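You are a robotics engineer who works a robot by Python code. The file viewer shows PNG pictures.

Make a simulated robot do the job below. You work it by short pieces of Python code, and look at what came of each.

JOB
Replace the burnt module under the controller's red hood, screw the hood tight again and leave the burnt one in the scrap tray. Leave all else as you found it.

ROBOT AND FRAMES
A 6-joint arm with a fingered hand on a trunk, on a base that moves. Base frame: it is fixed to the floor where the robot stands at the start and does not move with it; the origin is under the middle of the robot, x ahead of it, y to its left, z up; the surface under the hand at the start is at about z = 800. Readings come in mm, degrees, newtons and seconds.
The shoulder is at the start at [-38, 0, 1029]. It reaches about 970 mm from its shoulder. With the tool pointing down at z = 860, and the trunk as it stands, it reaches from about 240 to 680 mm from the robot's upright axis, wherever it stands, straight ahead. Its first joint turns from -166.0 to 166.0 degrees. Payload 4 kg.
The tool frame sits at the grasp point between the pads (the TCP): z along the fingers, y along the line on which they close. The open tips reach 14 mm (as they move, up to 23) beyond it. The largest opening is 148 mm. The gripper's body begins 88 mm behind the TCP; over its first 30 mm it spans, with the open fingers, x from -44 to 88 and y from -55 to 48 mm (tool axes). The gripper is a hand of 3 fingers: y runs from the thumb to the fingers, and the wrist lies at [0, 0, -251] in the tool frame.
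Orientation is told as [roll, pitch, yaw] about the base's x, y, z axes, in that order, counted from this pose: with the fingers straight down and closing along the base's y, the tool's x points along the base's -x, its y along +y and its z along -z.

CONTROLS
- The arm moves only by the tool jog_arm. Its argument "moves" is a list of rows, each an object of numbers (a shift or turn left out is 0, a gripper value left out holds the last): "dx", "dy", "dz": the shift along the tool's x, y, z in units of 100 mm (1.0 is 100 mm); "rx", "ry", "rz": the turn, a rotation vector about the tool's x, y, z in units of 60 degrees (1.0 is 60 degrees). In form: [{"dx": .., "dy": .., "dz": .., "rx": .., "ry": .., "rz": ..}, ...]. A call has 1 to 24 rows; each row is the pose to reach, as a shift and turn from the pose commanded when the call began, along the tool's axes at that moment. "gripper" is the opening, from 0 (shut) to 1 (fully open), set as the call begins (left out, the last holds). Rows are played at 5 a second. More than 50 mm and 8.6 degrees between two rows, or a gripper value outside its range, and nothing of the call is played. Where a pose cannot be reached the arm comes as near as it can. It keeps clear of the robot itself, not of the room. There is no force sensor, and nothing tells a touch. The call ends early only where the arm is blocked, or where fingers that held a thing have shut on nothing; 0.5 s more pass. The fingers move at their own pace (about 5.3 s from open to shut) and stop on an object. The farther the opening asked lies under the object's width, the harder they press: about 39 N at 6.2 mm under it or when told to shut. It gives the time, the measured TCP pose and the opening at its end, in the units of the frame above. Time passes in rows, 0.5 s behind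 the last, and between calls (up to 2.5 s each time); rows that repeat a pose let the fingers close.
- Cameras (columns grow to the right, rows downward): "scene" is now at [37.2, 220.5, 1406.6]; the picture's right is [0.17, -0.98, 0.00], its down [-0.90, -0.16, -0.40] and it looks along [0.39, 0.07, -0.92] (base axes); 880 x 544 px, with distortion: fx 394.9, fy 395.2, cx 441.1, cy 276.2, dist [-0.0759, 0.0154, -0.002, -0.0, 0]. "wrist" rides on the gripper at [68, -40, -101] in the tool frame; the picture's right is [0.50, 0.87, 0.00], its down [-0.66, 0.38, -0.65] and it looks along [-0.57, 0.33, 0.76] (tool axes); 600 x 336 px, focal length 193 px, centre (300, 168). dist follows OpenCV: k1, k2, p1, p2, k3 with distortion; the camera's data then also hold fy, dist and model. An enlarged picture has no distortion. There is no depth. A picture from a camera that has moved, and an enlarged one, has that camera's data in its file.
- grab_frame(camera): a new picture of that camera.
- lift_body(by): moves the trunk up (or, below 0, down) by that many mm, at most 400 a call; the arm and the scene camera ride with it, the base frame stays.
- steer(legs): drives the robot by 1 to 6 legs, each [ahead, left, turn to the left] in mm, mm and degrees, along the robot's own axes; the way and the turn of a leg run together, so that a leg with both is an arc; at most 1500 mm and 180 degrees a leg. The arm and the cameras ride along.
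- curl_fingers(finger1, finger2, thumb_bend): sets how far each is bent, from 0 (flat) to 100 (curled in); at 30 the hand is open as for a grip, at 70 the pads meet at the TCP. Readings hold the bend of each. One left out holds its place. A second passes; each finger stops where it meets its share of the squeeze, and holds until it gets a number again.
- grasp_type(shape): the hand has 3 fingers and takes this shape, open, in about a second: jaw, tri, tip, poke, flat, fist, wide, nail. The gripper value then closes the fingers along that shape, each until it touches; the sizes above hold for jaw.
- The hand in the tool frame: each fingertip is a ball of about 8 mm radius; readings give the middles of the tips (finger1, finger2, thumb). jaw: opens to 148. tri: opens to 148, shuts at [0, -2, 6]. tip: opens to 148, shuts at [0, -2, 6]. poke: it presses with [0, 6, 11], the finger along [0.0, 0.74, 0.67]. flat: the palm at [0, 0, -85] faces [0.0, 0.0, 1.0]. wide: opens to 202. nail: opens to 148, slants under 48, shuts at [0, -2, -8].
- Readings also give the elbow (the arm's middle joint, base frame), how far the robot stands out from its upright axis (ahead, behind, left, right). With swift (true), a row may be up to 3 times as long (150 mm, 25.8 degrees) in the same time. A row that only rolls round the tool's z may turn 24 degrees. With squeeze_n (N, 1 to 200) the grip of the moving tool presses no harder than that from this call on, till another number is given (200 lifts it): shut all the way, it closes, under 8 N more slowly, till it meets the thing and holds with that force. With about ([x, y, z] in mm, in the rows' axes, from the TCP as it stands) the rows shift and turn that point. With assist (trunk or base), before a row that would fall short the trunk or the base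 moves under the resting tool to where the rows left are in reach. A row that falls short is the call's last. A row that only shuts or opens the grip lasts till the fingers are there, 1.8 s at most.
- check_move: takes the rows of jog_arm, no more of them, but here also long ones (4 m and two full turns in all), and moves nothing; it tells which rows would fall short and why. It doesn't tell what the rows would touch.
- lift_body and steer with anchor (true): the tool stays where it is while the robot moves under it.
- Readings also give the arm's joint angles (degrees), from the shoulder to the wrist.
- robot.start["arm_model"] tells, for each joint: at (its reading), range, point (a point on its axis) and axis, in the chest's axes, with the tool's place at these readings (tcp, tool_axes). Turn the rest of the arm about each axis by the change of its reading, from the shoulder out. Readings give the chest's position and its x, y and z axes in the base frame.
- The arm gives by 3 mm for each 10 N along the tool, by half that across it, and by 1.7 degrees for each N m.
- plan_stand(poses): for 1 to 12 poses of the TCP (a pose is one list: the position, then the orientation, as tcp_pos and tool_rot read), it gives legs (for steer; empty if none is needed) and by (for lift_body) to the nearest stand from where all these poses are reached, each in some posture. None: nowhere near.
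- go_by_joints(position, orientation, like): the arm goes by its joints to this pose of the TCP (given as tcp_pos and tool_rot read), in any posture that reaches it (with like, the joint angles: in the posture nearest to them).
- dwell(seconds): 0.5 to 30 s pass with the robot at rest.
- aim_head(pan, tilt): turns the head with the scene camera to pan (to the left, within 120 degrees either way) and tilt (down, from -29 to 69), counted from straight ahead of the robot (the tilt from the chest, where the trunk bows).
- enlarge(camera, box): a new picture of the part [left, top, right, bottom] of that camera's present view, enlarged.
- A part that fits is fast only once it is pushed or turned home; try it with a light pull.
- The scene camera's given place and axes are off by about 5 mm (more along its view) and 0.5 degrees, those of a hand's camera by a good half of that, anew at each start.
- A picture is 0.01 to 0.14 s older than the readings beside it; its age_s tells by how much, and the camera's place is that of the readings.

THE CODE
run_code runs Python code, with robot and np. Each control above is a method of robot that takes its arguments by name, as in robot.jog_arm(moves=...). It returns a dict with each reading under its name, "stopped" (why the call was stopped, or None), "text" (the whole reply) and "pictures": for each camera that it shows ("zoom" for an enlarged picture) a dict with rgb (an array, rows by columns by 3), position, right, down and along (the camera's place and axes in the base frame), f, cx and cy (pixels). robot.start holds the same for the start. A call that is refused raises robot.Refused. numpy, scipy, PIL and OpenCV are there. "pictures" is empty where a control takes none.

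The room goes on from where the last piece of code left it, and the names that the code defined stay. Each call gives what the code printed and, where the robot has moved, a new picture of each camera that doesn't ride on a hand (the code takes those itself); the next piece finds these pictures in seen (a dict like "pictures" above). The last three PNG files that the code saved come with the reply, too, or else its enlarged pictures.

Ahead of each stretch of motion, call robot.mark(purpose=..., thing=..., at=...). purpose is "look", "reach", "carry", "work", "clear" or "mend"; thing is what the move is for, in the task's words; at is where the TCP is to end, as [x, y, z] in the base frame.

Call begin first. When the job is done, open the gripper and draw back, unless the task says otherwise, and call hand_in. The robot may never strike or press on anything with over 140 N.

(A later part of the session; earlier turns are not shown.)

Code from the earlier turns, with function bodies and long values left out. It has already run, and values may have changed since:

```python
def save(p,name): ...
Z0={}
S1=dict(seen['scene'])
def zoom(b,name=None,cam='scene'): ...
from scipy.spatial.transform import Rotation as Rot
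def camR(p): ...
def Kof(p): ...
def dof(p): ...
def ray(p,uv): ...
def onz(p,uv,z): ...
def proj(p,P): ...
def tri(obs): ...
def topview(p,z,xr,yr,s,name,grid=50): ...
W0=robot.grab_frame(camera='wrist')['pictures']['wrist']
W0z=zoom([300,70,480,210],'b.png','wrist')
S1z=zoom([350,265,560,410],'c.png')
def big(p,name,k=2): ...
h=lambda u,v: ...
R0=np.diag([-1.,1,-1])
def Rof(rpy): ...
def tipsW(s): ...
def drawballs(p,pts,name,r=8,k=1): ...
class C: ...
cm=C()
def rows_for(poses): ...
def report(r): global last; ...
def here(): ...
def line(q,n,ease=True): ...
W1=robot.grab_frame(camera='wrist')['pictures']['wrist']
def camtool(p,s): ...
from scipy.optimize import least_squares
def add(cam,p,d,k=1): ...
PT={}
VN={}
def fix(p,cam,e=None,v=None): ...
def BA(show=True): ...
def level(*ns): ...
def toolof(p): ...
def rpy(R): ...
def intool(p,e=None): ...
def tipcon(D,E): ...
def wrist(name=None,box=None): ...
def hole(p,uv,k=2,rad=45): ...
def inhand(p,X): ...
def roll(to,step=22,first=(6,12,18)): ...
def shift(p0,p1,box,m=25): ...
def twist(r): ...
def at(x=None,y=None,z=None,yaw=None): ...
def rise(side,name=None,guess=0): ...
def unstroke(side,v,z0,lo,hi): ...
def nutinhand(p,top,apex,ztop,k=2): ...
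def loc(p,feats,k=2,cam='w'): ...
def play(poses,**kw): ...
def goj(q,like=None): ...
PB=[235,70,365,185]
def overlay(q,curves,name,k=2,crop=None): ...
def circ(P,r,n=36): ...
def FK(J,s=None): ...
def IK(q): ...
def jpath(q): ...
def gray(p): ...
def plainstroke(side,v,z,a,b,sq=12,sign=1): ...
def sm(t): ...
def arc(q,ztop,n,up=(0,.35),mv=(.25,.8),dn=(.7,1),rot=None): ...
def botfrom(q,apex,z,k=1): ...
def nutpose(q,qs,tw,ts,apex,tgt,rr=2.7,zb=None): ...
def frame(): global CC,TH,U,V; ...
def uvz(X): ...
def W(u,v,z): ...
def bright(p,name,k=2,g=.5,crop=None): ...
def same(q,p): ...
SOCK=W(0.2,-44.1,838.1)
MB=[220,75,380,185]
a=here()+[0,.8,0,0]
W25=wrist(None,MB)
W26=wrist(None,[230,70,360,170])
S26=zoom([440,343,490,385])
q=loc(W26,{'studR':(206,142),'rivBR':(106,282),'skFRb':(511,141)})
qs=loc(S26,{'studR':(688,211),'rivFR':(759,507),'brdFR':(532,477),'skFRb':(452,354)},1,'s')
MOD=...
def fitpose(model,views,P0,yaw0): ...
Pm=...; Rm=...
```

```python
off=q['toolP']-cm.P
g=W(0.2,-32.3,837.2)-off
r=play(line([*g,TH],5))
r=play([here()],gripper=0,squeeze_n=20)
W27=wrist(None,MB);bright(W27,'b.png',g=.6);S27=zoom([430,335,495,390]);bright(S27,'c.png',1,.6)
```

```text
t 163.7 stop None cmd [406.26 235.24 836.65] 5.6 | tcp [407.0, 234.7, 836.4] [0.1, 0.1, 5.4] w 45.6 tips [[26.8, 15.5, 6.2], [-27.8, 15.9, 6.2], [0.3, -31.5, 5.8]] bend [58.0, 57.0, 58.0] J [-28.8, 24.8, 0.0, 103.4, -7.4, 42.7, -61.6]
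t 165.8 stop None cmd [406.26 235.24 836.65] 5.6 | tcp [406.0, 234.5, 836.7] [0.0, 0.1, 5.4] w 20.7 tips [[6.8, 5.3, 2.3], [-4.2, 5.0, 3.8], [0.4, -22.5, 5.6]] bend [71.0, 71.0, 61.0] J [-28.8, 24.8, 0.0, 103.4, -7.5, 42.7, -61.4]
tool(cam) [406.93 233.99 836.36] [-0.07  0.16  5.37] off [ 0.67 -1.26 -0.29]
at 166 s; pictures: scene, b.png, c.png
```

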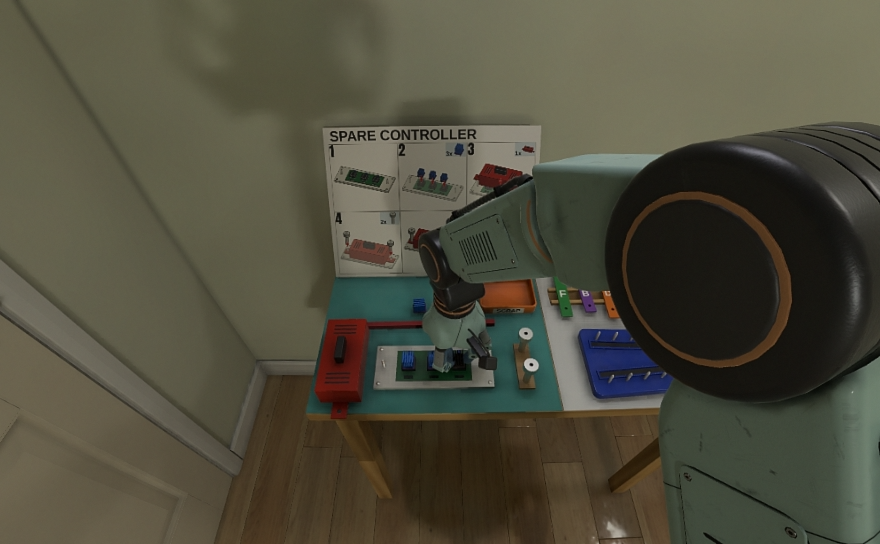

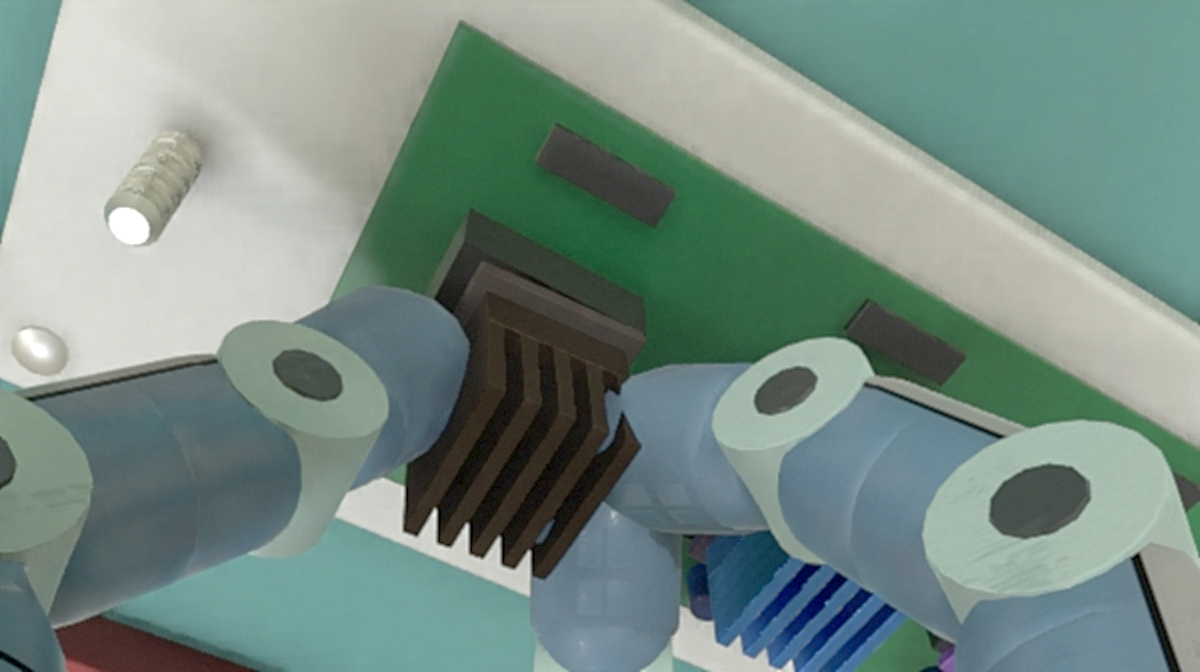

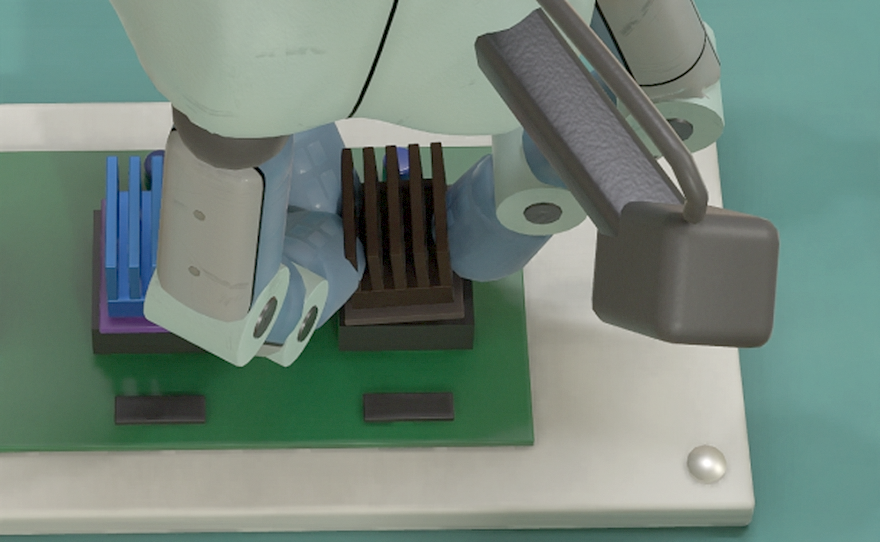

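```python
robot.mark(purpose='work',thing='pull the burnt module from its socket',at=[406.6,234,872])
a=here()+[0,-1,0,0]
r=play([a+[0,0,d,0] for d in (1,2,3.3,4.6,6)])
W28=wrist(None,MB);bright(W28,'b.png',g=.6);S28=zoom([430,335,495,390]);bright(S28,'c.png',1,.6)
```

```text
t 167.1 stop None cmd [406.26 234.24 842.65] 5.6 | tcp [405.1, 234.3, 842.5] [0.1, 0.1, 5.4] w 20.3 tips [[6.8, 5.3, 2.3], [-4.2, 5.0, 3.8], [0.4, -22.5, 5.6]] bend [71.0, 72.0, 61.0] J [-28.8, 24.1, 0.0, 103.3, -7.3, 43.4, -61.7]
tool(cam) [407.05 234.64 841.48] [0.1  0.08 5.24] off [ 0.8   0.4  -1.18]
at 167 s; pictures: scene, b.png, c.png
```

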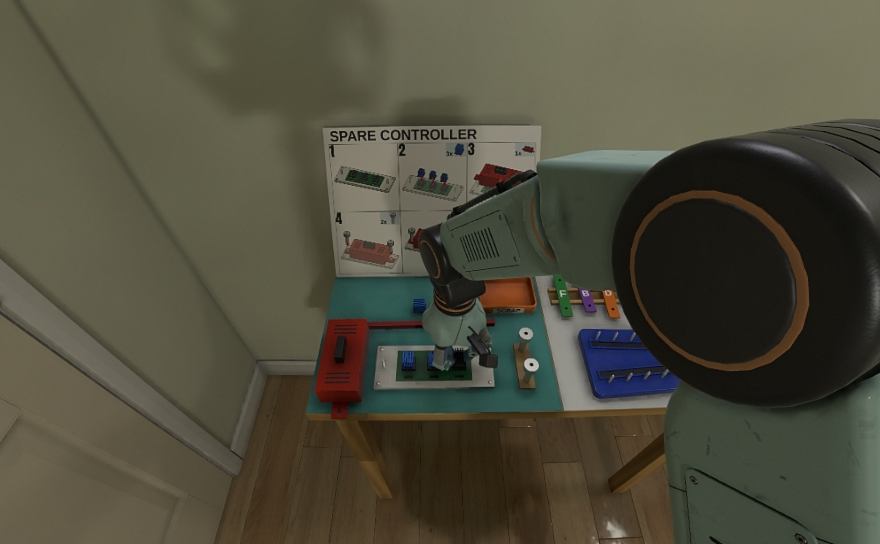

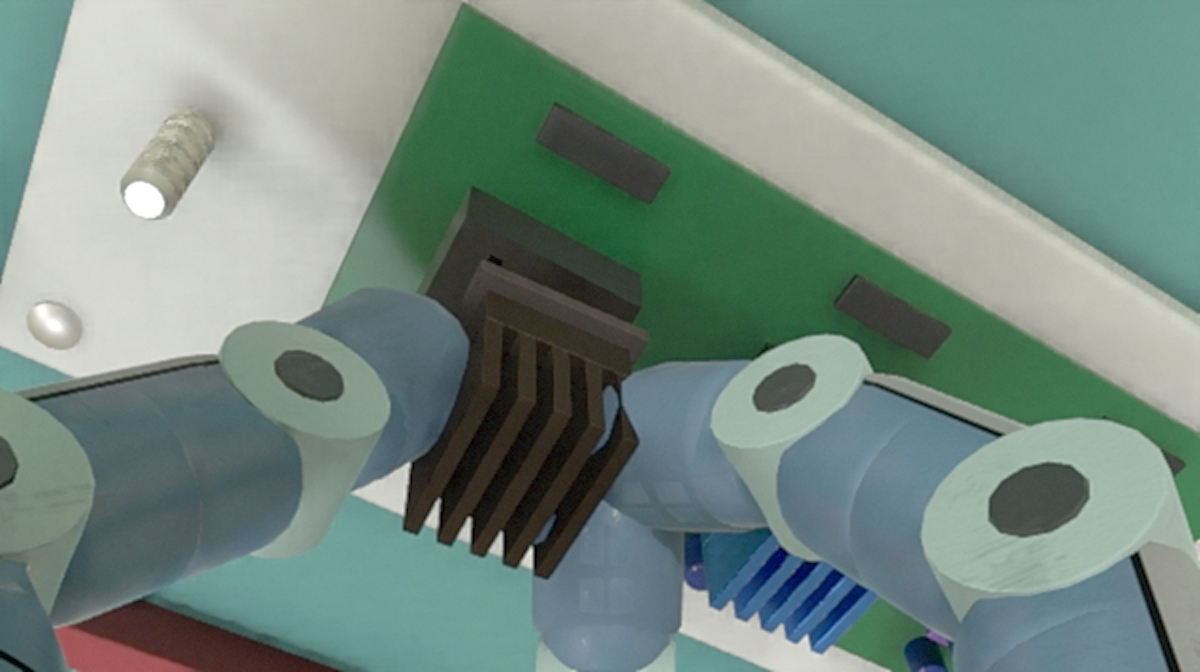

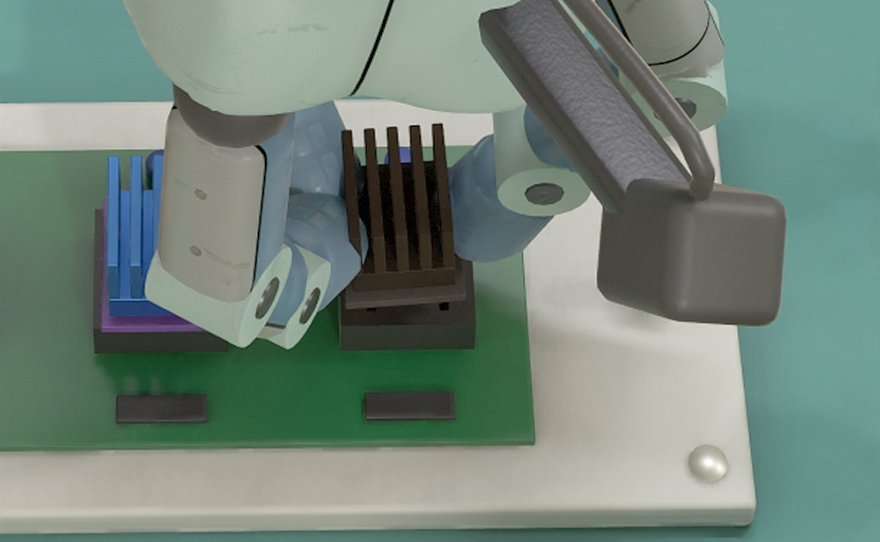

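```python
def best(p,cam): return fix(p,cam,None,VN.get((cam,)+tuple(np.round(p['position'],1))))
f1=best(S1z,'s');fw1=best(W1,'w');fs1=best(S1,'s');fw0=best(W0,'w');fw0z=best(W0z,'w')
for z in (815,820,825,830):
    print(z,'scene',[uvz(onz(f1,uv,z))[:2].round() for uv in [(626,41),(636,152),(526,100),(732,95)]],'wrist',[uvz(onz(fw1,h(*uv),z))[:2].round() for uv in [(926,115),(803,115),(890,19),(835,208)]])
print('sheet bottom',uvz(onz(fs1,(338,277),799)),uvz(onz(fs1,(533,274),799)))
print('sheet top R',tri([(fs1,(541,126)),(fw0,h(*(1,1)))])[1])
o,d=ray(fs1,(541,126))
for u in (205,215,230,250): t=(u-uvz(o)[0])/(d@U);print(uvz(o+t*d))
o,d=ray(fs1,(323,128))
for u in (205,215,230,250): t=(u-uvz(o)[0])/(d@U);print(uvz(o+t*d))
print('bar top',[uvz(onz(f1,uv,z)) for z in (809,811) for uv in [(104,212),(104,225)]])
```

```text
815 scene [array([ 202., -150.]), array([ 123., -146.]), array([160., -90.]), array([ 162., -204.])] wrist [array([ 201., -142.]), array([ 119., -138.]), array([155., -90.]), array([ 162., -204.])]
820 scene [array([ 198., -149.]), array([ 119., -145.]), array([156., -90.]), array([ 158., -202.])] wrist [array([ 197., -141.]), array([ 117., -137.]), array([152., -90.]), array([ 159., -202.])]
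825 scene [array([ 194., -148.]), array([ 116., -144.]), array([152., -89.]), array([ 154., -201.])] wrist [array([ 194., -140.]), array([ 114., -136.]), array([149., -89.]), array([ 156., -200.])]
830 scene [array([ 189., -147.]), array([ 112., -143.]), array([148., -88.]), array([ 149., -199.])] wrist [array([ 190., -138.]), array([ 112., -135.]), array([146., -89.]), array([ 153., -197.])]
sheet bottom [219.54 208.03 799.  ] [ 221.83 -213.28  799.  ]
sheet top R [43.84, 43.84]
[ 205.   -165.62 1146.67]
[ 215.   -168.37 1141.51]
[ 230.   -172.5  1133.76]
[ 250.   -178.   1123.43]
[ 205.    158.88 1147.67]
[ 215.    162.02 1142.53]
[ 230.    166.72 1134.81]
[ 250.    172.99 1124.52]
bar top [array([ 92.67, 134.08, 809.  ]), array([ 84.5 , 133.09, 809.  ]), array([ 91.26, 133.6 , 811.  ]), array([ 83.12, 132.62, 811.  ])]
at 167 s; pictures: none, as the robot has not moved
```

```python
tr=W(141,-140,826.5)-[1,0,0]
robot.mark(purpose='carry',thing='burnt module to the scrap tray',at=list(map(float,tr)))
rows=arc([*tr,TH+90],878,24,up=(0,.3),mv=(.2,.75),dn=(.66,1),rot=(.2,.78));print(np.array(rows)[[4,5,6,7,15,16,17,18,19]])
r=play(rows)
W29=wrist('b.png');S29=zoom([465,240,555,325],'c.png');S29s=zoom([440,343,490,385]);bright(S29s,'a.png',1)
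S29m=zoom([400,288,440,322])
```

```text
[[406.36 234.18 870.12   6.51]
 [409.76 232.1  875.38  11.59]
 [417.4  227.42 877.92  17.36]
 [428.49 220.62 878.    23.7 ]
 [547.36 147.81 877.94  80.59]
 [554.22 143.61 875.17  86.67]
 [556.68 142.1  869.08  92.12]
 [556.68 142.1  860.81  95.59]
 [556.68 142.1  851.49  95.59]]
t 172.1 stop None cmd [556.68 142.1  826.5 ] 95.6 | tcp [556.4, 141.7, 826.6] [-0.1, 0.0, 95.6] w 20.0 tips [[6.8, 5.3, 2.3], [-4.2, 5.0, 3.8], [0.4, -22.5, 5.6]] bend [71.0, 72.0, 61.0] J [-13.9, 38.5, 0.0, 76.5, -3.2, 54.6, -170.1]
tool(cam) [558.05 142.79 825.68] [-0.09  0.05 95.55] off [ 1.37  0.69 -0.82]
at 172 s; pictures: scene, b.png, c.png, a.png
```

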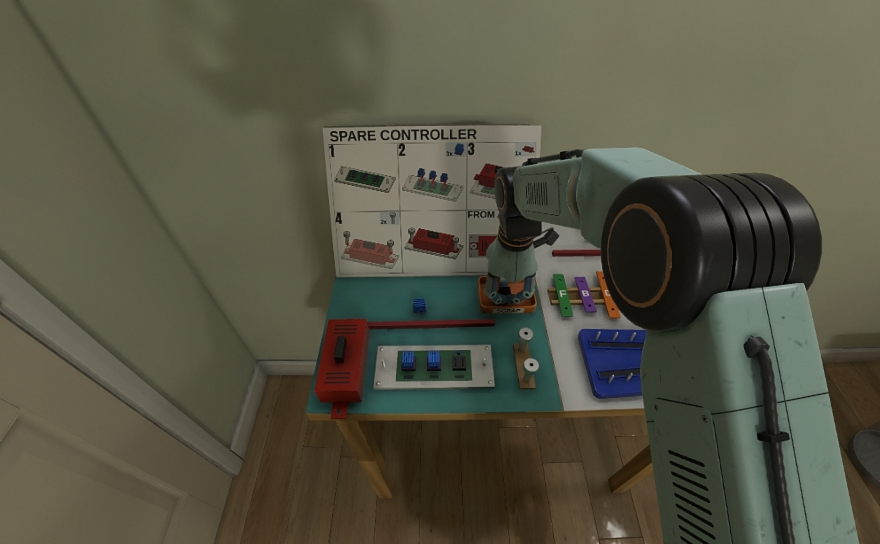

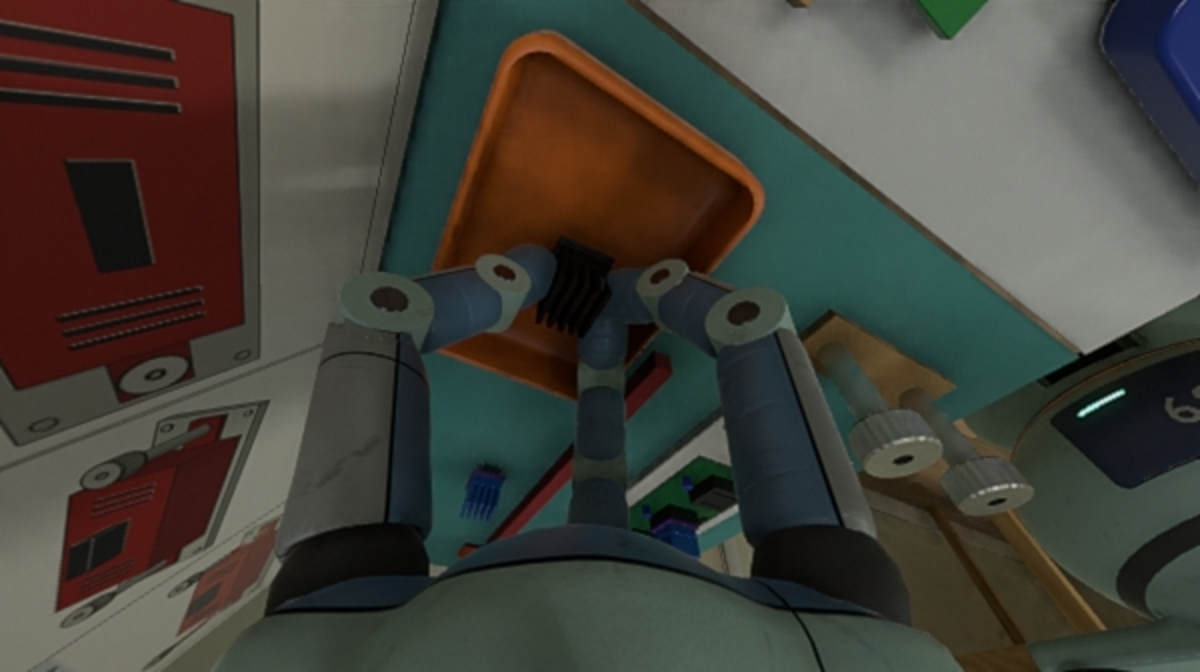

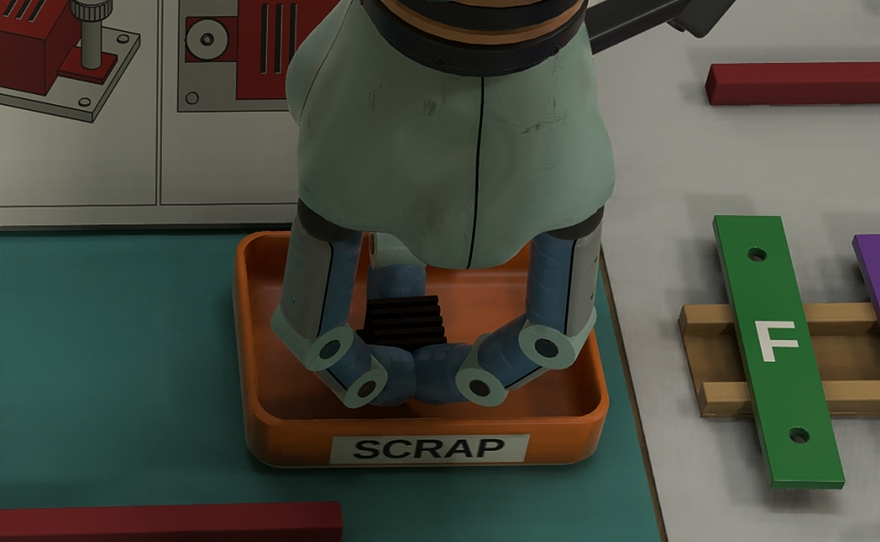

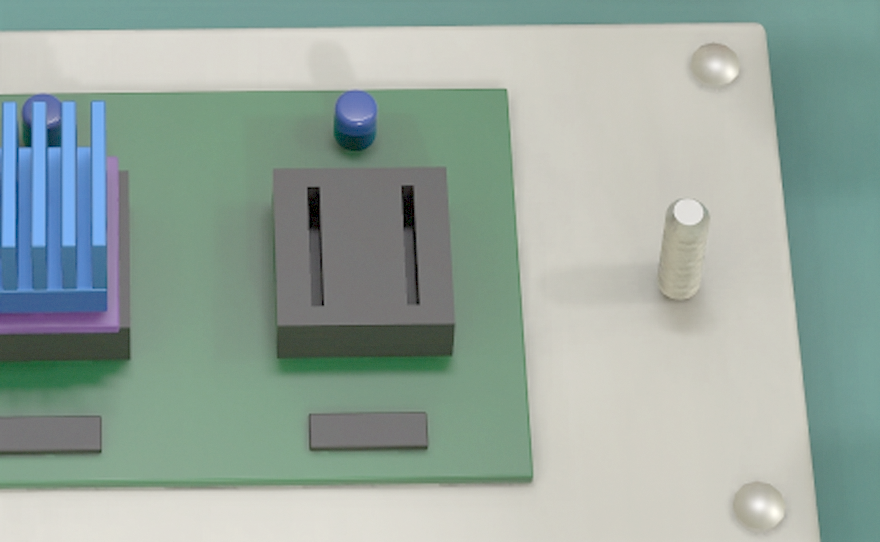

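```python
qs29=loc(S29s,{'studR':(688,211),'rivFR':(759,507),'rivBR':(715,65),'brdFR':(532,477),'brdBR':(508,89),'skFRb':(452,354)},1,'s')
print('socket top',[uvz(onz(qs29,uv,818.4)) for uv in [(273,170),(446,167),(454,322),(277,325)]])
print('slots',[uvz(onz(qs29,uv,818.4)) for uv in [(307,187),(320,187),(311,306),(324,306),(401,185),(414,185),(406,304),(420,304)]])
robot.mark(purpose='clear',thing='burnt module in the scrap tray',at=[557,142,860])
r=play([here()]*3+[at(z=829),at(z=838),at(z=852)],gripper=0.28)
SP=np.mean([PT[n] for n in ('mBL','mBR','mFL','mFR')],0);SPY=TH+90+5.2
g=SP-Rof([0,0,SPY])@[0,-2.8,0]-[1.2,0,0]
robot.mark(purpose='reach',thing='spare module',at=[float(g[0]),float(g[1]),823.5])
r=play(arc([*g[:2],850,SPY],872,11,up=(0,.3),mv=(0.05,.9),dn=(.6,1),rot=(.4,1)))
W30=wrist(None,PB);bright(W30,'b.png',g=.7);S30=zoom([385,265,460,335]);bright(S30,'c.png',1,.7);bright(zoom([465,260,545,325]),'a.png',1,.7)
```

```text
loc [ 0.05 -0.03  0.32  0.02  0.01  0.01] res 2.42
socket top [array([ 11.55, -32.11, 818.4 ]), array([ 11.71, -56.1 , 818.4 ]), array([-12.12, -55.98, 818.4 ]), array([-12.27, -32.  , 818.4 ])]
slots [array([  8.82, -36.73, 818.4 ]), array([  8.8 , -38.53, 818.4 ]), array([ -9.47, -36.69, 818.4 ]), array([ -9.49, -38.46, 818.4 ]), array([  8.96, -49.73, 818.4 ]), array([  8.94, -51.53, 818.4 ]), array([ -9.33, -49.6 , 818.4 ]), array([ -9.36, -51.5 , 818.4 ])]
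t 174.3 stop None cmd [556.68 142.1  852.  ] 95.6 | tcp [555.3, 139.8, 853.5] [-0.2, 0.0, 95.5] w 41.4 tips [[23.6, 13.4, 5.9], [-24.2, 15.0, 6.6], [-0.2, -28.8, 6.6]] bend [59.0, 59.0, 59.0] J [-13.9, 36.2, 0.0, 76.1, -3.1, 57.1, -170.2]
t 177.0 stop None cmd [524.2 308.2 850. ] 100.8 | tcp [524.0, 307.7, 849.5] [0.1, 0.0, 100.9] w 41.6 tips [[23.6, 13.4, 5.9], [-24.2, 15.0, 6.6], [-0.2, -28.8, 6.6]] bend [59.0, 59.0, 59.0] J [-29.8, 42.5, 0.0, 66.3, -6.0, 62.0, -158.8]
tool(cam) [525.03 307.09 849.12] [ -0.01  -0.02 100.95] off [ 0.83 -1.11 -0.88]
at 177 s; pictures: scene, b.png, c.png, a.png
```

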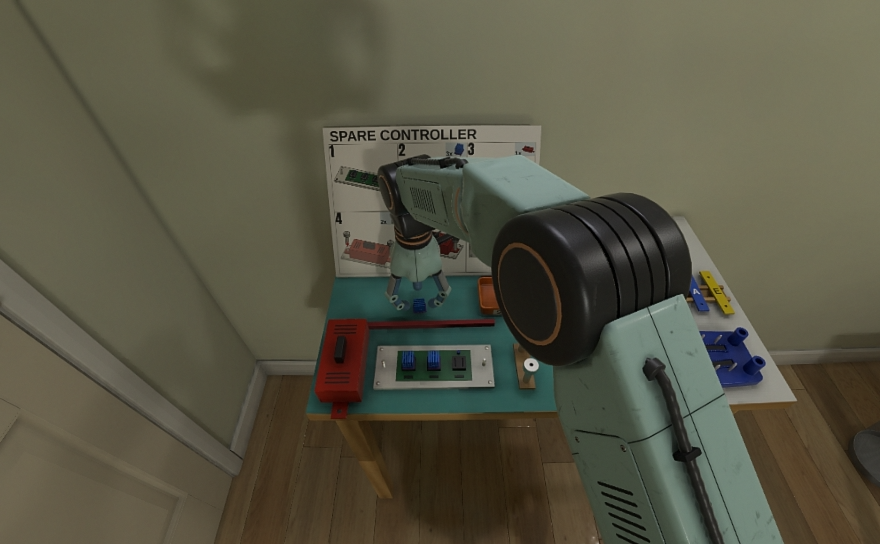

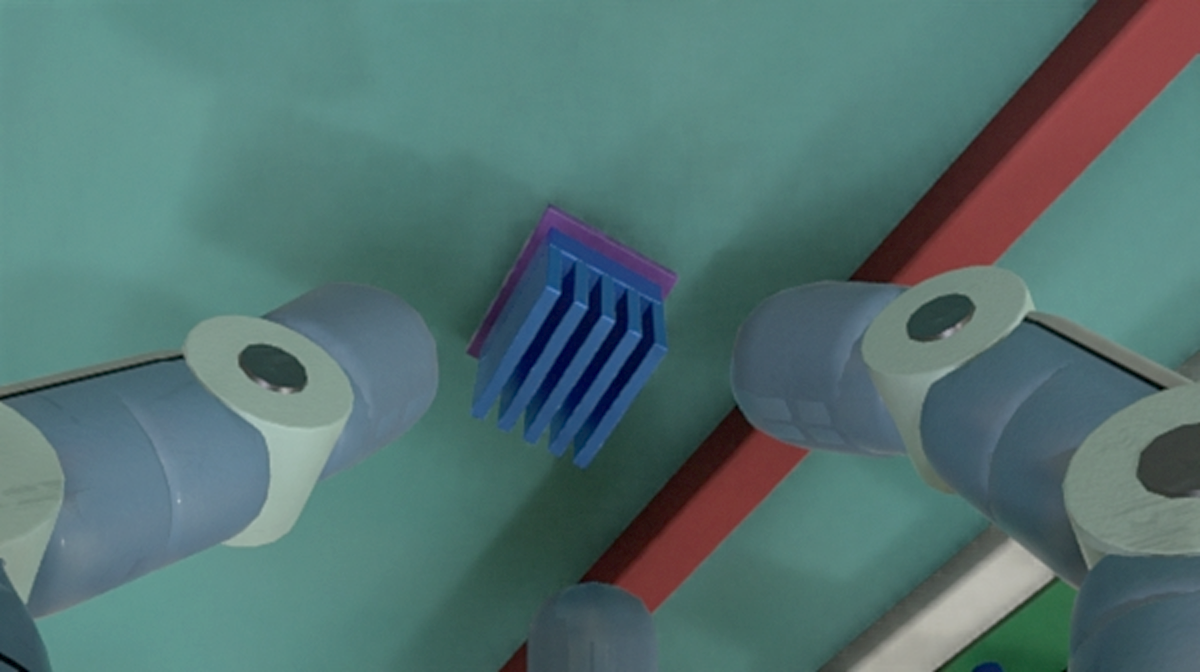

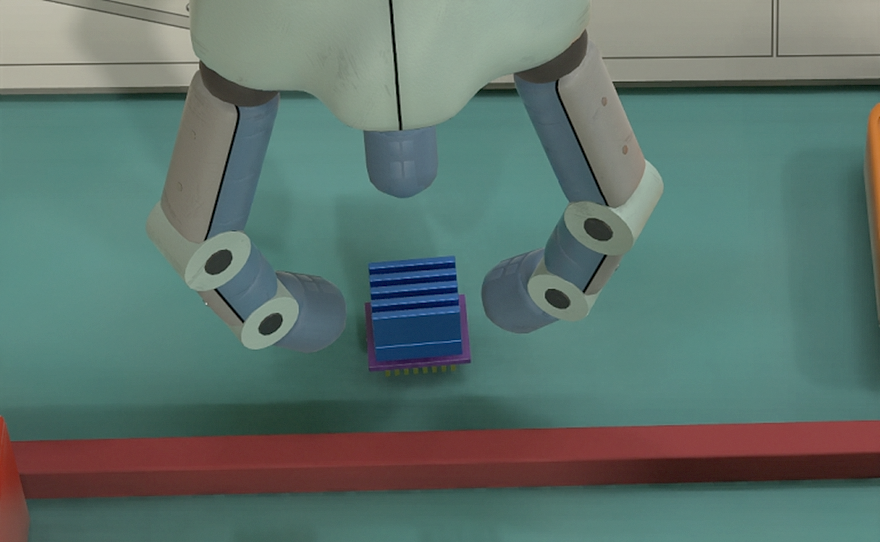

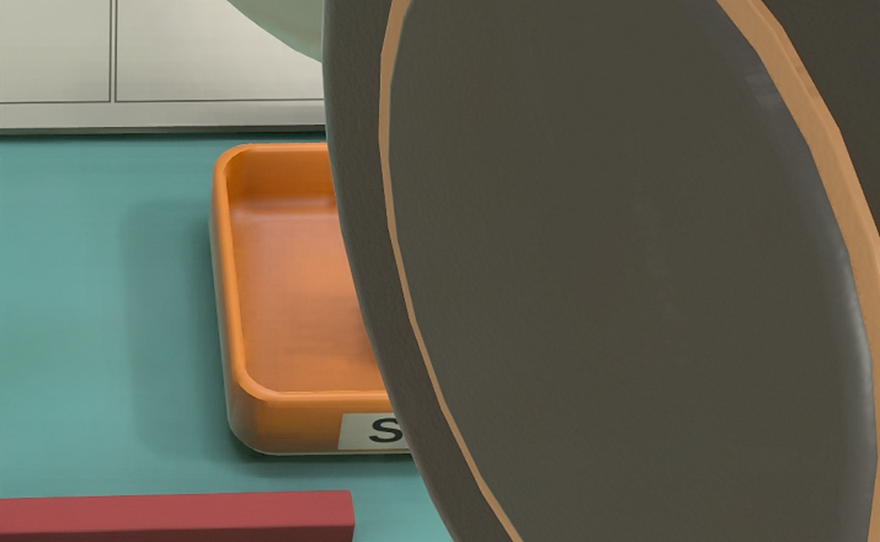

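```python
add('w',W30,{'mFL':(585,469),'mBL':(471,413),'mFR':(667,351),'mBR':(547,286),'mpBR':(549,208),'mpFR':(678,279)},2);BA(False);frame()
q=loc(W30,{'mFL':(585,469),'mBL':(471,413),'mFR':(667,351),'mBR':(547,286),'mpBR':(549,208),'mpFR':(678,279)})
Pm,Rm=fitpose(MOD,[(q,{'tBL':(585,469),'tBR':(471,413),'tFL':(667,351),'tFR':(547,286),'pFR':(549,208),'pFL':(678,279),'pBR':(469,353)},2)],SP,SPY)
print('in tool',q['toolR'].T@(Pm-q['toolP']))
for a,b in (('mFL','mBL'),('mFR','mBR'),('mFL','mFR'),('mBL','mBR'),('mpFR','mpBR')):print(a,b,np.linalg.norm(PT[a]-PT[b]).round(2))
print(PT['mFL'],PT['mpFR'],PT['mpBR'])
myaw=np.degrees(np.arctan2(Rm[1,0],Rm[0,0]));print(myaw)
off=q['toolP']-cm.P
g=Pm-Rof([0,0,myaw])@[0,-3.0,-2.0]-off;print(g)
r=play(line([*g,myaw],5))
W31=wrist(None,MB);bright(W31,'b.png',g=.7);S31=zoom([385,265,460,335]);bright(S31,'c.png',1,.7)
```

```text
cal [[ 1.4   1.98 -4.67  0.    0.05  0.17]
 [-3.09 -3.04  0.47 -0.24 -0.31  0.23]] sd [[0.35 0.41 0.65 0.1  0.09 0.1 ]
 [1.55 1.49 1.17 0.12 0.13 0.09]] rms 0.5275228256238689
[403.75 267.63   0.  ] 5.572426179923256
loc [-0.07  0.73  0.45  0.03  0.    0.  ] res 1.12 tool [524.96 307.87 849.6 ] [ -0.01  -0.05 100.95] off [ 0.76 -0.33 -0.4 ]
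pose uvz [127.92  28.47 825.67] rot about own x,y,z [0.48 0.25 0.12] max res 0.89
in tool [ 0.16 -3.38 23.94]
mFL mBL 17.95
mFR mBR 17.81
mFL mFR 21.57
mBL mBR 21.91
mpFR mpBR 20.94
[517.4  317.52 825.45] [520.31 293.85 807.35] [540.87 297.81 807.3 ]
100.91388231735216
[524.6  308.14 824.06]
t 178.3 stop None cmd [524.6  308.14 824.06] 100.9 | tcp [523.4, 306.3, 824.8] [0.1, 0.0, 100.9] w 41.6 tips [[23.6, 13.4, 5.9], [-24.2, 15.0, 6.6], [-0.2, -28.8, 6.6]] bend [59.0, 59.0, 59.0] J [-29.5, 44.4, 0.0, 67.0, -6.1, 59.4, -158.8]
tool(cam) [526.61 307.62 824.04] [ -0.05   0.02 100.86] off [ 2.01 -0.52 -0.02]
at 178 s; pictures: scene, b.png, c.png
```

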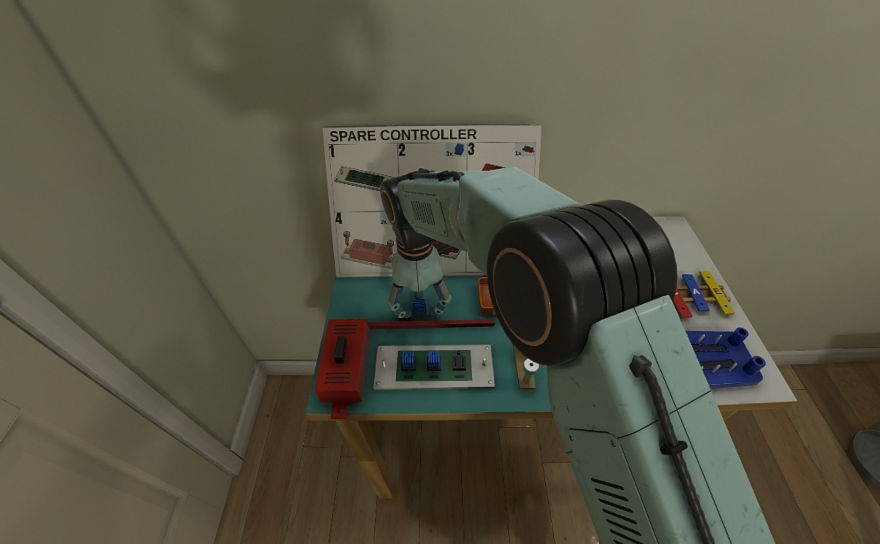

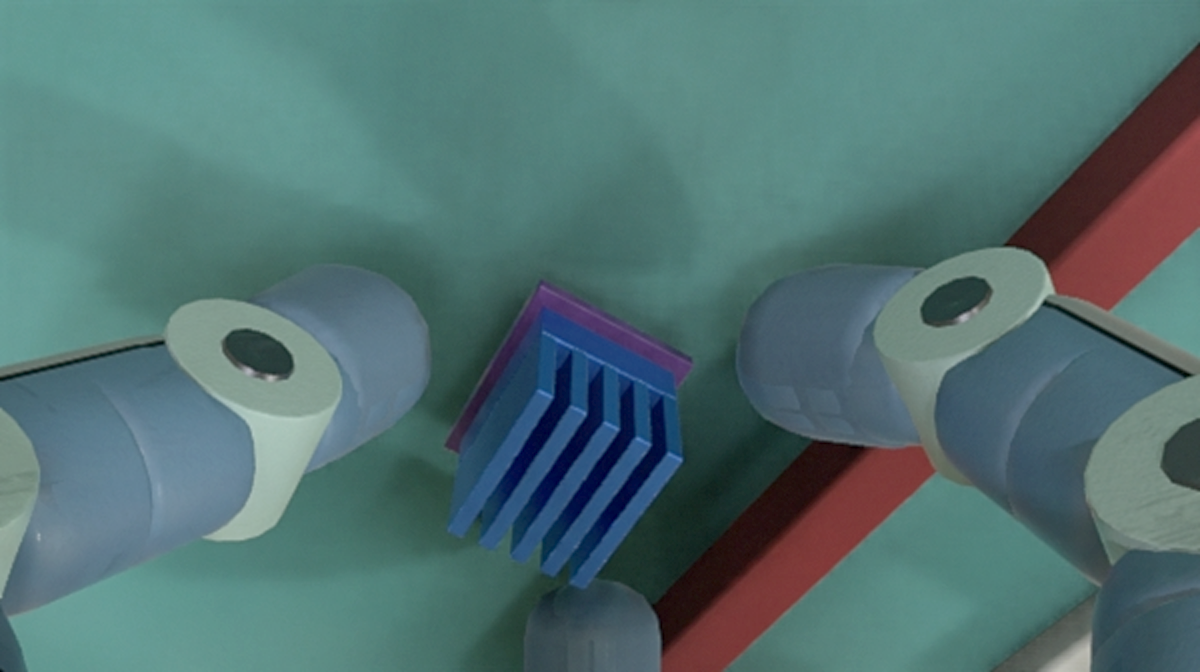

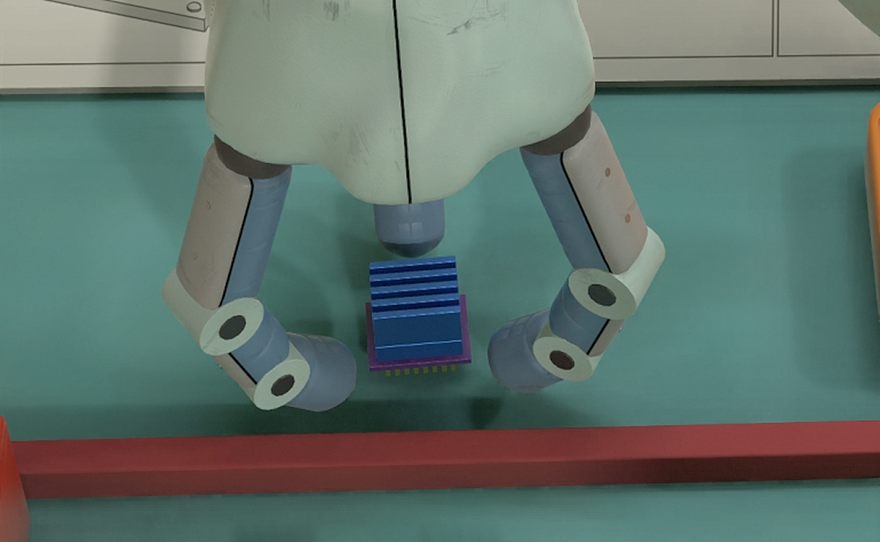

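```python
def modintool(p,d):
    t=intool(p)
    def f(x):
        R=R0@Rot.from_rotvec(np.radians(x[3:])).as_matrix()
        return (proj(t,x[:3]+np.array([MOD[n] for n in d])@R.T)-((np.array(list(d.values()))+.5)/2-.5)).ravel()
    s=least_squares(f,np.array([0,-3,-2,0,0,0.]));print('in tool',s.x,'res',abs(s.fun).max().round(2));return s.x
modintool(W31,{'tBL':(584,589),'tBR':(447,529),'tFL':(683,460),'tFR':(536,389),'pFR':(541,287),'pFL':(693,364),'pBR':(444,446)})
r=play([here()],gripper=0,squeeze_n=10)
MZ=[255,110,345,180]
W32=wrist(None,MZ);bright(W32,'b.png',g=.7);S32=zoom([385,265,460,335]);bright(S32,'c.png',1,.7)
```

```text
in tool [-0.48 -2.9  -1.46  0.12 -0.01 -0.17] res 1.11
t 179.8 stop None cmd [524.6  308.14 824.06] 100.9 | tcp [523.3, 306.4, 824.8] [0.1, 0.0, 100.9] w 21.5 tips [[15.2, 9.3, 4.8], [-15.8, 9.5, 5.6], [0.0, -17.3, 5.8]] bend [65.0, 64.0, 64.0] J [-29.5, 44.4, 0.0, 67.0, -6.1, 59.4, -158.8]
tool(cam) [526.52 307.62 824.04] [ -0.05   0.02 100.86] off [ 1.91 -0.52 -0.02]
at 180 s; pictures: scene, b.png, c.png
```

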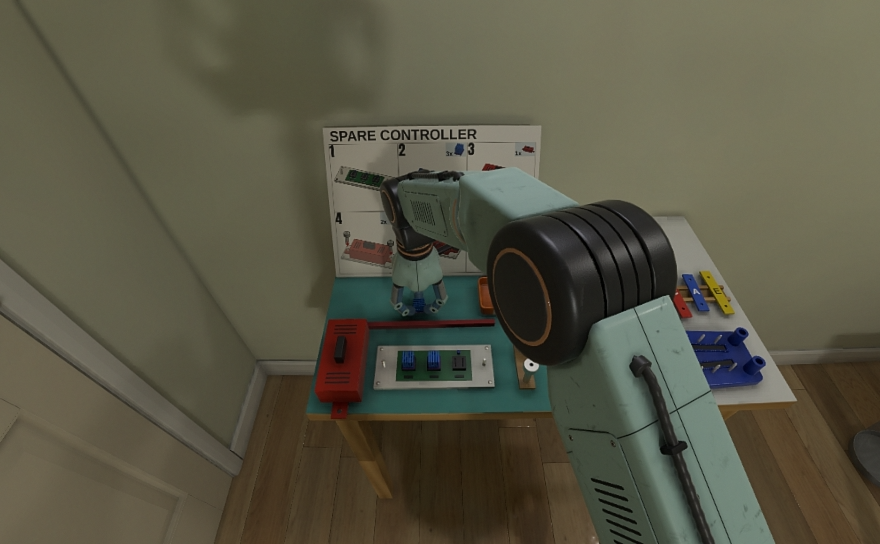

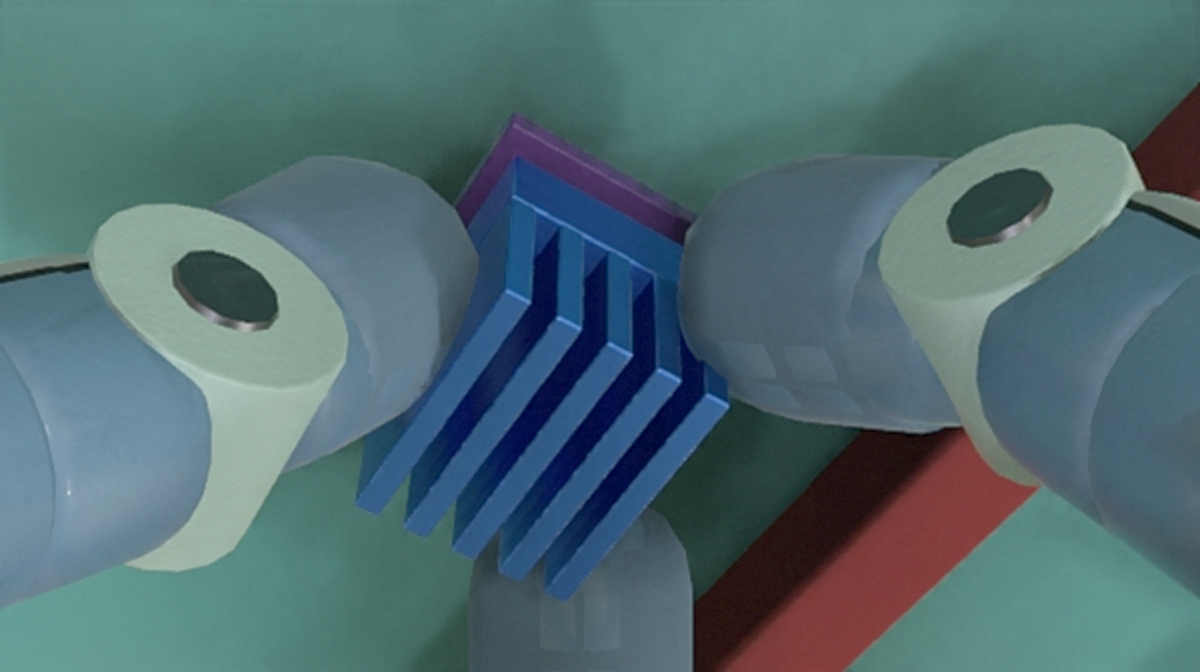

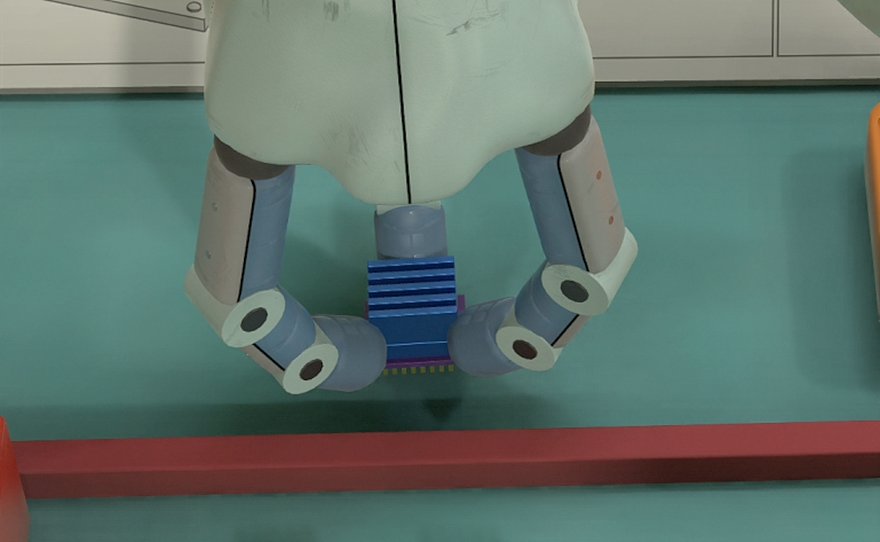

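```python
x=modintool(W32,{'tBL':(566,602),'tBR':(356,503),'tFL':(729,405),'tFR':(505,289),'pFR':(513,122),'hFR':(517,157)})
SOCK=W(-0.1,-44.1,838.1)
g=SOCK-Rof([0,0,TH])@[x[0],x[1],0]-[0.75,0.3,0]
robot.mark(purpose='carry',thing='spare module to the empty socket',at=[float(g[0]),float(g[1]),837])
rows=arc([*g[:2],848,TH-x[5]],876,24,up=(0,.3),mv=(.15,.75),dn=(.68,1),rot=(.15,.78));print(np.array(rows)[[4,5,6,7,15,16,17,18,19]])
r=play(rows)
W33=wrist(None,MB);bright(W33,'a.png',g=.6);W33z=wrist(None,MZ);bright(W33z,'b.png',g=.6);S33=zoom([440,343,490,385]);bright(S33,'c.png',1,.6)
```

```text
in tool [-1.21 -2.65 -2.02  0.59  0.29 -2.19] res 1.45
[[521.45 305.96 864.42  94.2 ]
 [515.8  302.05 872.15  88.68]
 [507.85 296.55 875.88  82.65]
 [498.09 289.8  876.    76.22]
 [411.96 230.26 876.    21.88]
 [407.36 227.08 875.38  16.18]
 [405.72 225.95 872.57  11.05]
 [405.72 225.95 868.15   7.76]
 [405.72 225.95 862.87   7.76]]
t 184.9 stop None cmd [405.72 225.95 848.  ] 7.8 | tcp [405.5, 227.5, 849.2] [-0.3, 0.0, 8.1] w 21.4 tips [[15.0, 9.0, 6.1], [-15.8, 9.5, 5.6], [0.0, -17.3, 5.8]] bend [65.0, 64.0, 64.0] J [-28.2, 23.0, 0.0, 104.1, -7.5, 43.8, -64.7]
tool(cam) [407.53 226.   848.81] [-0.17 -0.03  7.87] off [1.81 0.06 0.81]
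tool(cam) [407.53 226.   848.81] [-0.17 -0.03  7.87] off [1.81 0.06 0.81]
at 185 s; pictures: scene, a.png, b.png, c.png
```

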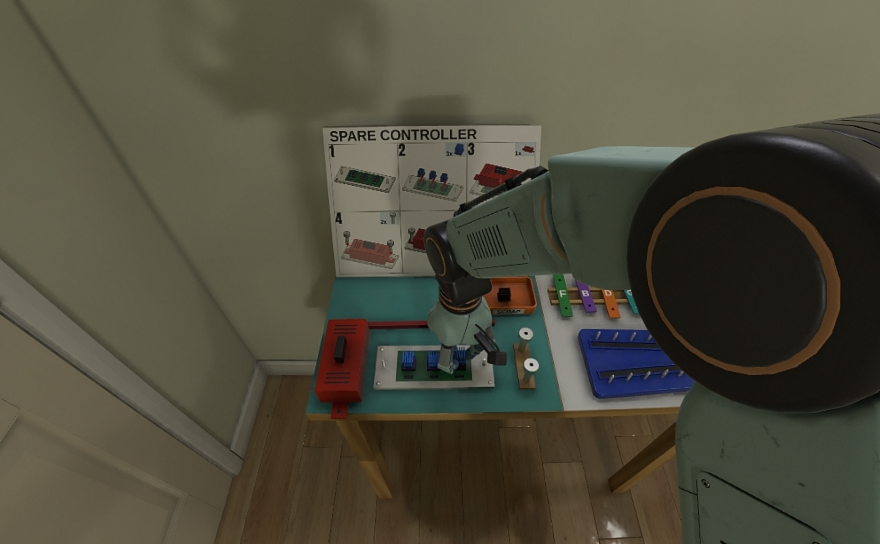

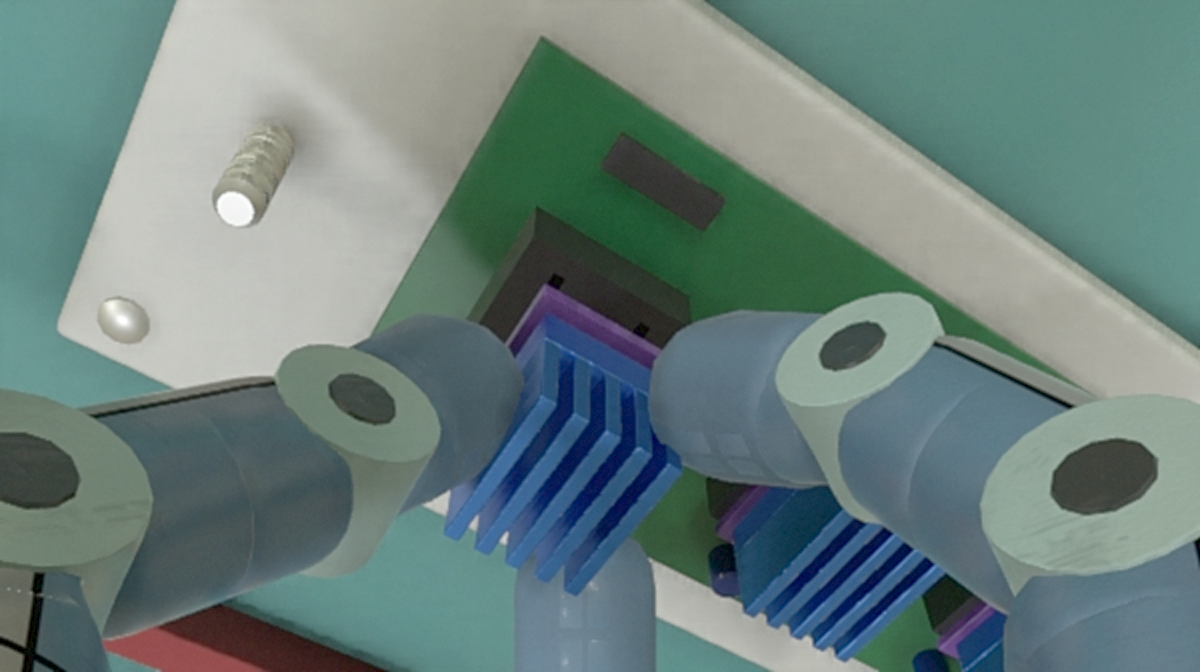

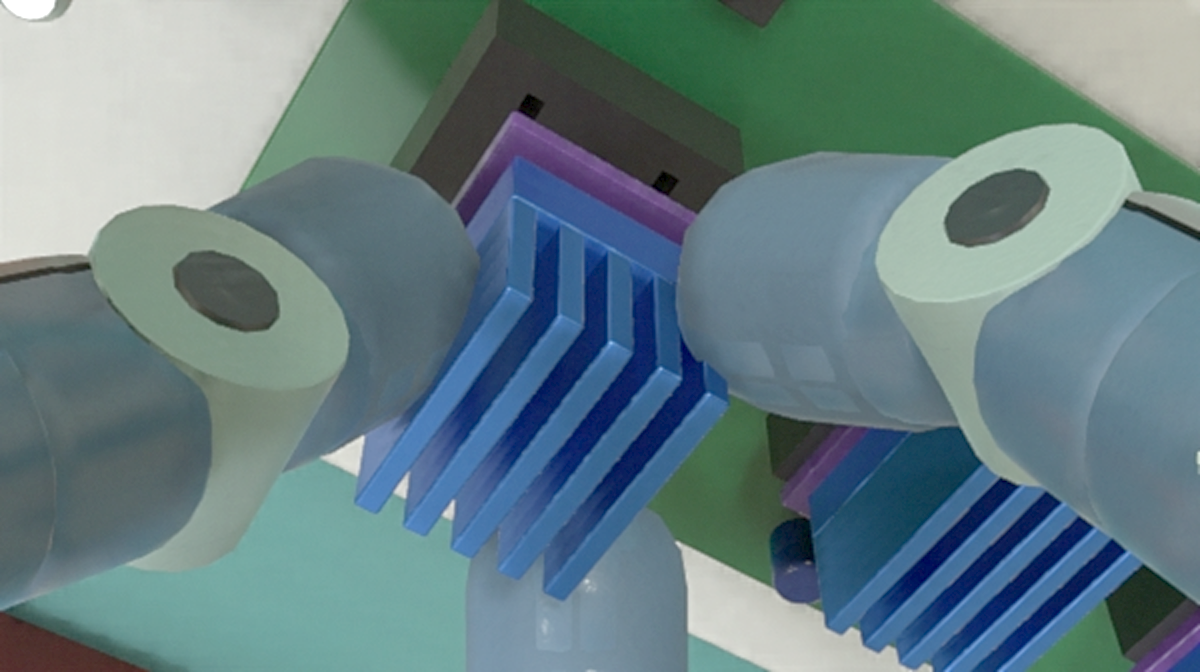

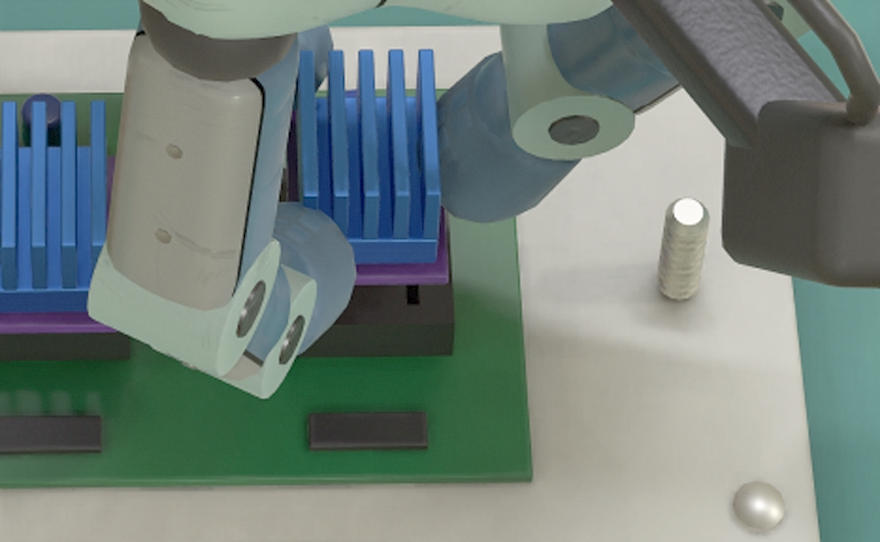

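```python
PT.update({'slRo':W(-9.15,-51.5,818.2),'slRi':W(-9.15,-49.7,818.2),'slLi':W(-9.15,-38.5,818.2),'slLo':W(-9.15,-36.7,818.2)})
print(uvz(PT['brdFR']),uvz(PT['studR']),uvz(PT['rivBR']),uvz(PT['skFRb']))
fw={'studR':(235,208),'rivBR':(123.5,320),'brdFR':(541,38)}
q=loc(W33,fw);qz=same(q,W33z)
qs=loc(S33,{'studR':(687.5,211),'rivFR':(758.5,507),'brdFR':(532,477)},1,'s')
for z in (817.7,818.2,818.7):
    print(z,[uvz(onz(qz,h(*uv),z))[:2] for uv in [(527,93),(545,103),(663,170),(680,179)]],[uvz(onz(qs,uv,z))[:2] for uv in [(406,304),(420,304),(454,322)]])
print('sock base',uvz(onz(q,h(537,207),PT['brdFR'][2])),uvz(onz(qz,h(740,127),PT['brdFR'][2])),uvz(onz(qs,(452,354),PT['brdFR'][2])))
dw={'tBL':(564,601),'tBR':(355,502),'tFL':(728,403),'tFR':(508,286),'pFR':(512,120),'hFR':(517,155)}
x=modintool(W33z,dw)
P1,R1=fitpose(MOD,[(qz,dw,2)],SOCK+[0,0,12],TH)
P2,R2=fitpose(MOD,[(qz,dw,2),(qs,{'tBL':(299,51),'tBR':(432,49),'tFR':(440,192),'pFR':(447,276),'hFR':(436,262)},1)],SOCK+[0,0,12],TH)
for P,R in ((P1,R1),(P2,R2)):print('pin centre',uvz(P+R@[0,0,-26.6]))
f0=best(Z0['M'],'s');print('pin row',np.linalg.norm(onz(f0,(356,375),799)-onz(f0,(484,373),799)),np.linalg.norm(onz(f0,(356,375),799)-onz(f0,(365,375),799)))
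```

```text
[-29.89 -65.83 808.36] [  0.12 -88.32 825.61] [ 34.06 -96.28 807.38] [-11.62 -55.92 808.4 ]
loc [-1.12  0.18  0.07  0.01  0.03  0.  ] res 0.6 tool [406.35 226.2  848.86] [-0.16  0.    7.88] off [0.63 0.26 0.86]
loc [ 0.04  0.01  0.03  0.02 -0.01 -0.05] res 2.67
817.7 [array([ -8.82, -51.33]), array([ -8.84, -49.65]), array([ -8.87, -38.24]), array([ -8.93, -36.58])] [array([ -8.91, -49.75]), array([ -8.93, -51.65]), array([-11.71, -56.13])]
818.2 [array([ -9.05, -51.45]), array([ -9.07, -49.78]), array([ -9.1, -38.4]), array([ -9.15, -36.75])] [array([ -9.18, -49.72]), array([ -9.21, -51.62]), array([-11.98, -56.09])]
818.7 [array([ -9.27, -51.56]), array([ -9.29, -49.9 ]), array([ -9.32, -38.57]), array([ -9.38, -36.92])] [array([ -9.46, -49.69]), array([ -9.48, -51.59]), array([-12.25, -56.06])]
sock base [-11.52 -55.79 808.36] [-11.77 -31.82 808.36] [-11.48 -56.25 808.36]
in tool [-1.09 -2.72 -1.97  0.12 -0.29 -2.83] res 1.62
pose uvz [ -0.23 -44.15 850.84] rot about own x,y,z [-0.03 -0.29 -0.52] max res 1.62
pose uvz [ -0.12 -44.09 850.74] rot about own x,y,z [-0.17  0.16 -0.4 ] max res 1.6
pin centre [ -0.1  -44.17 824.24]
pin centre [ -0.2  -44.17 824.14]
pin row 18.266055990819094 1.2842681416239057
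at 185 s; pictures: none, as the robot has not moved
```

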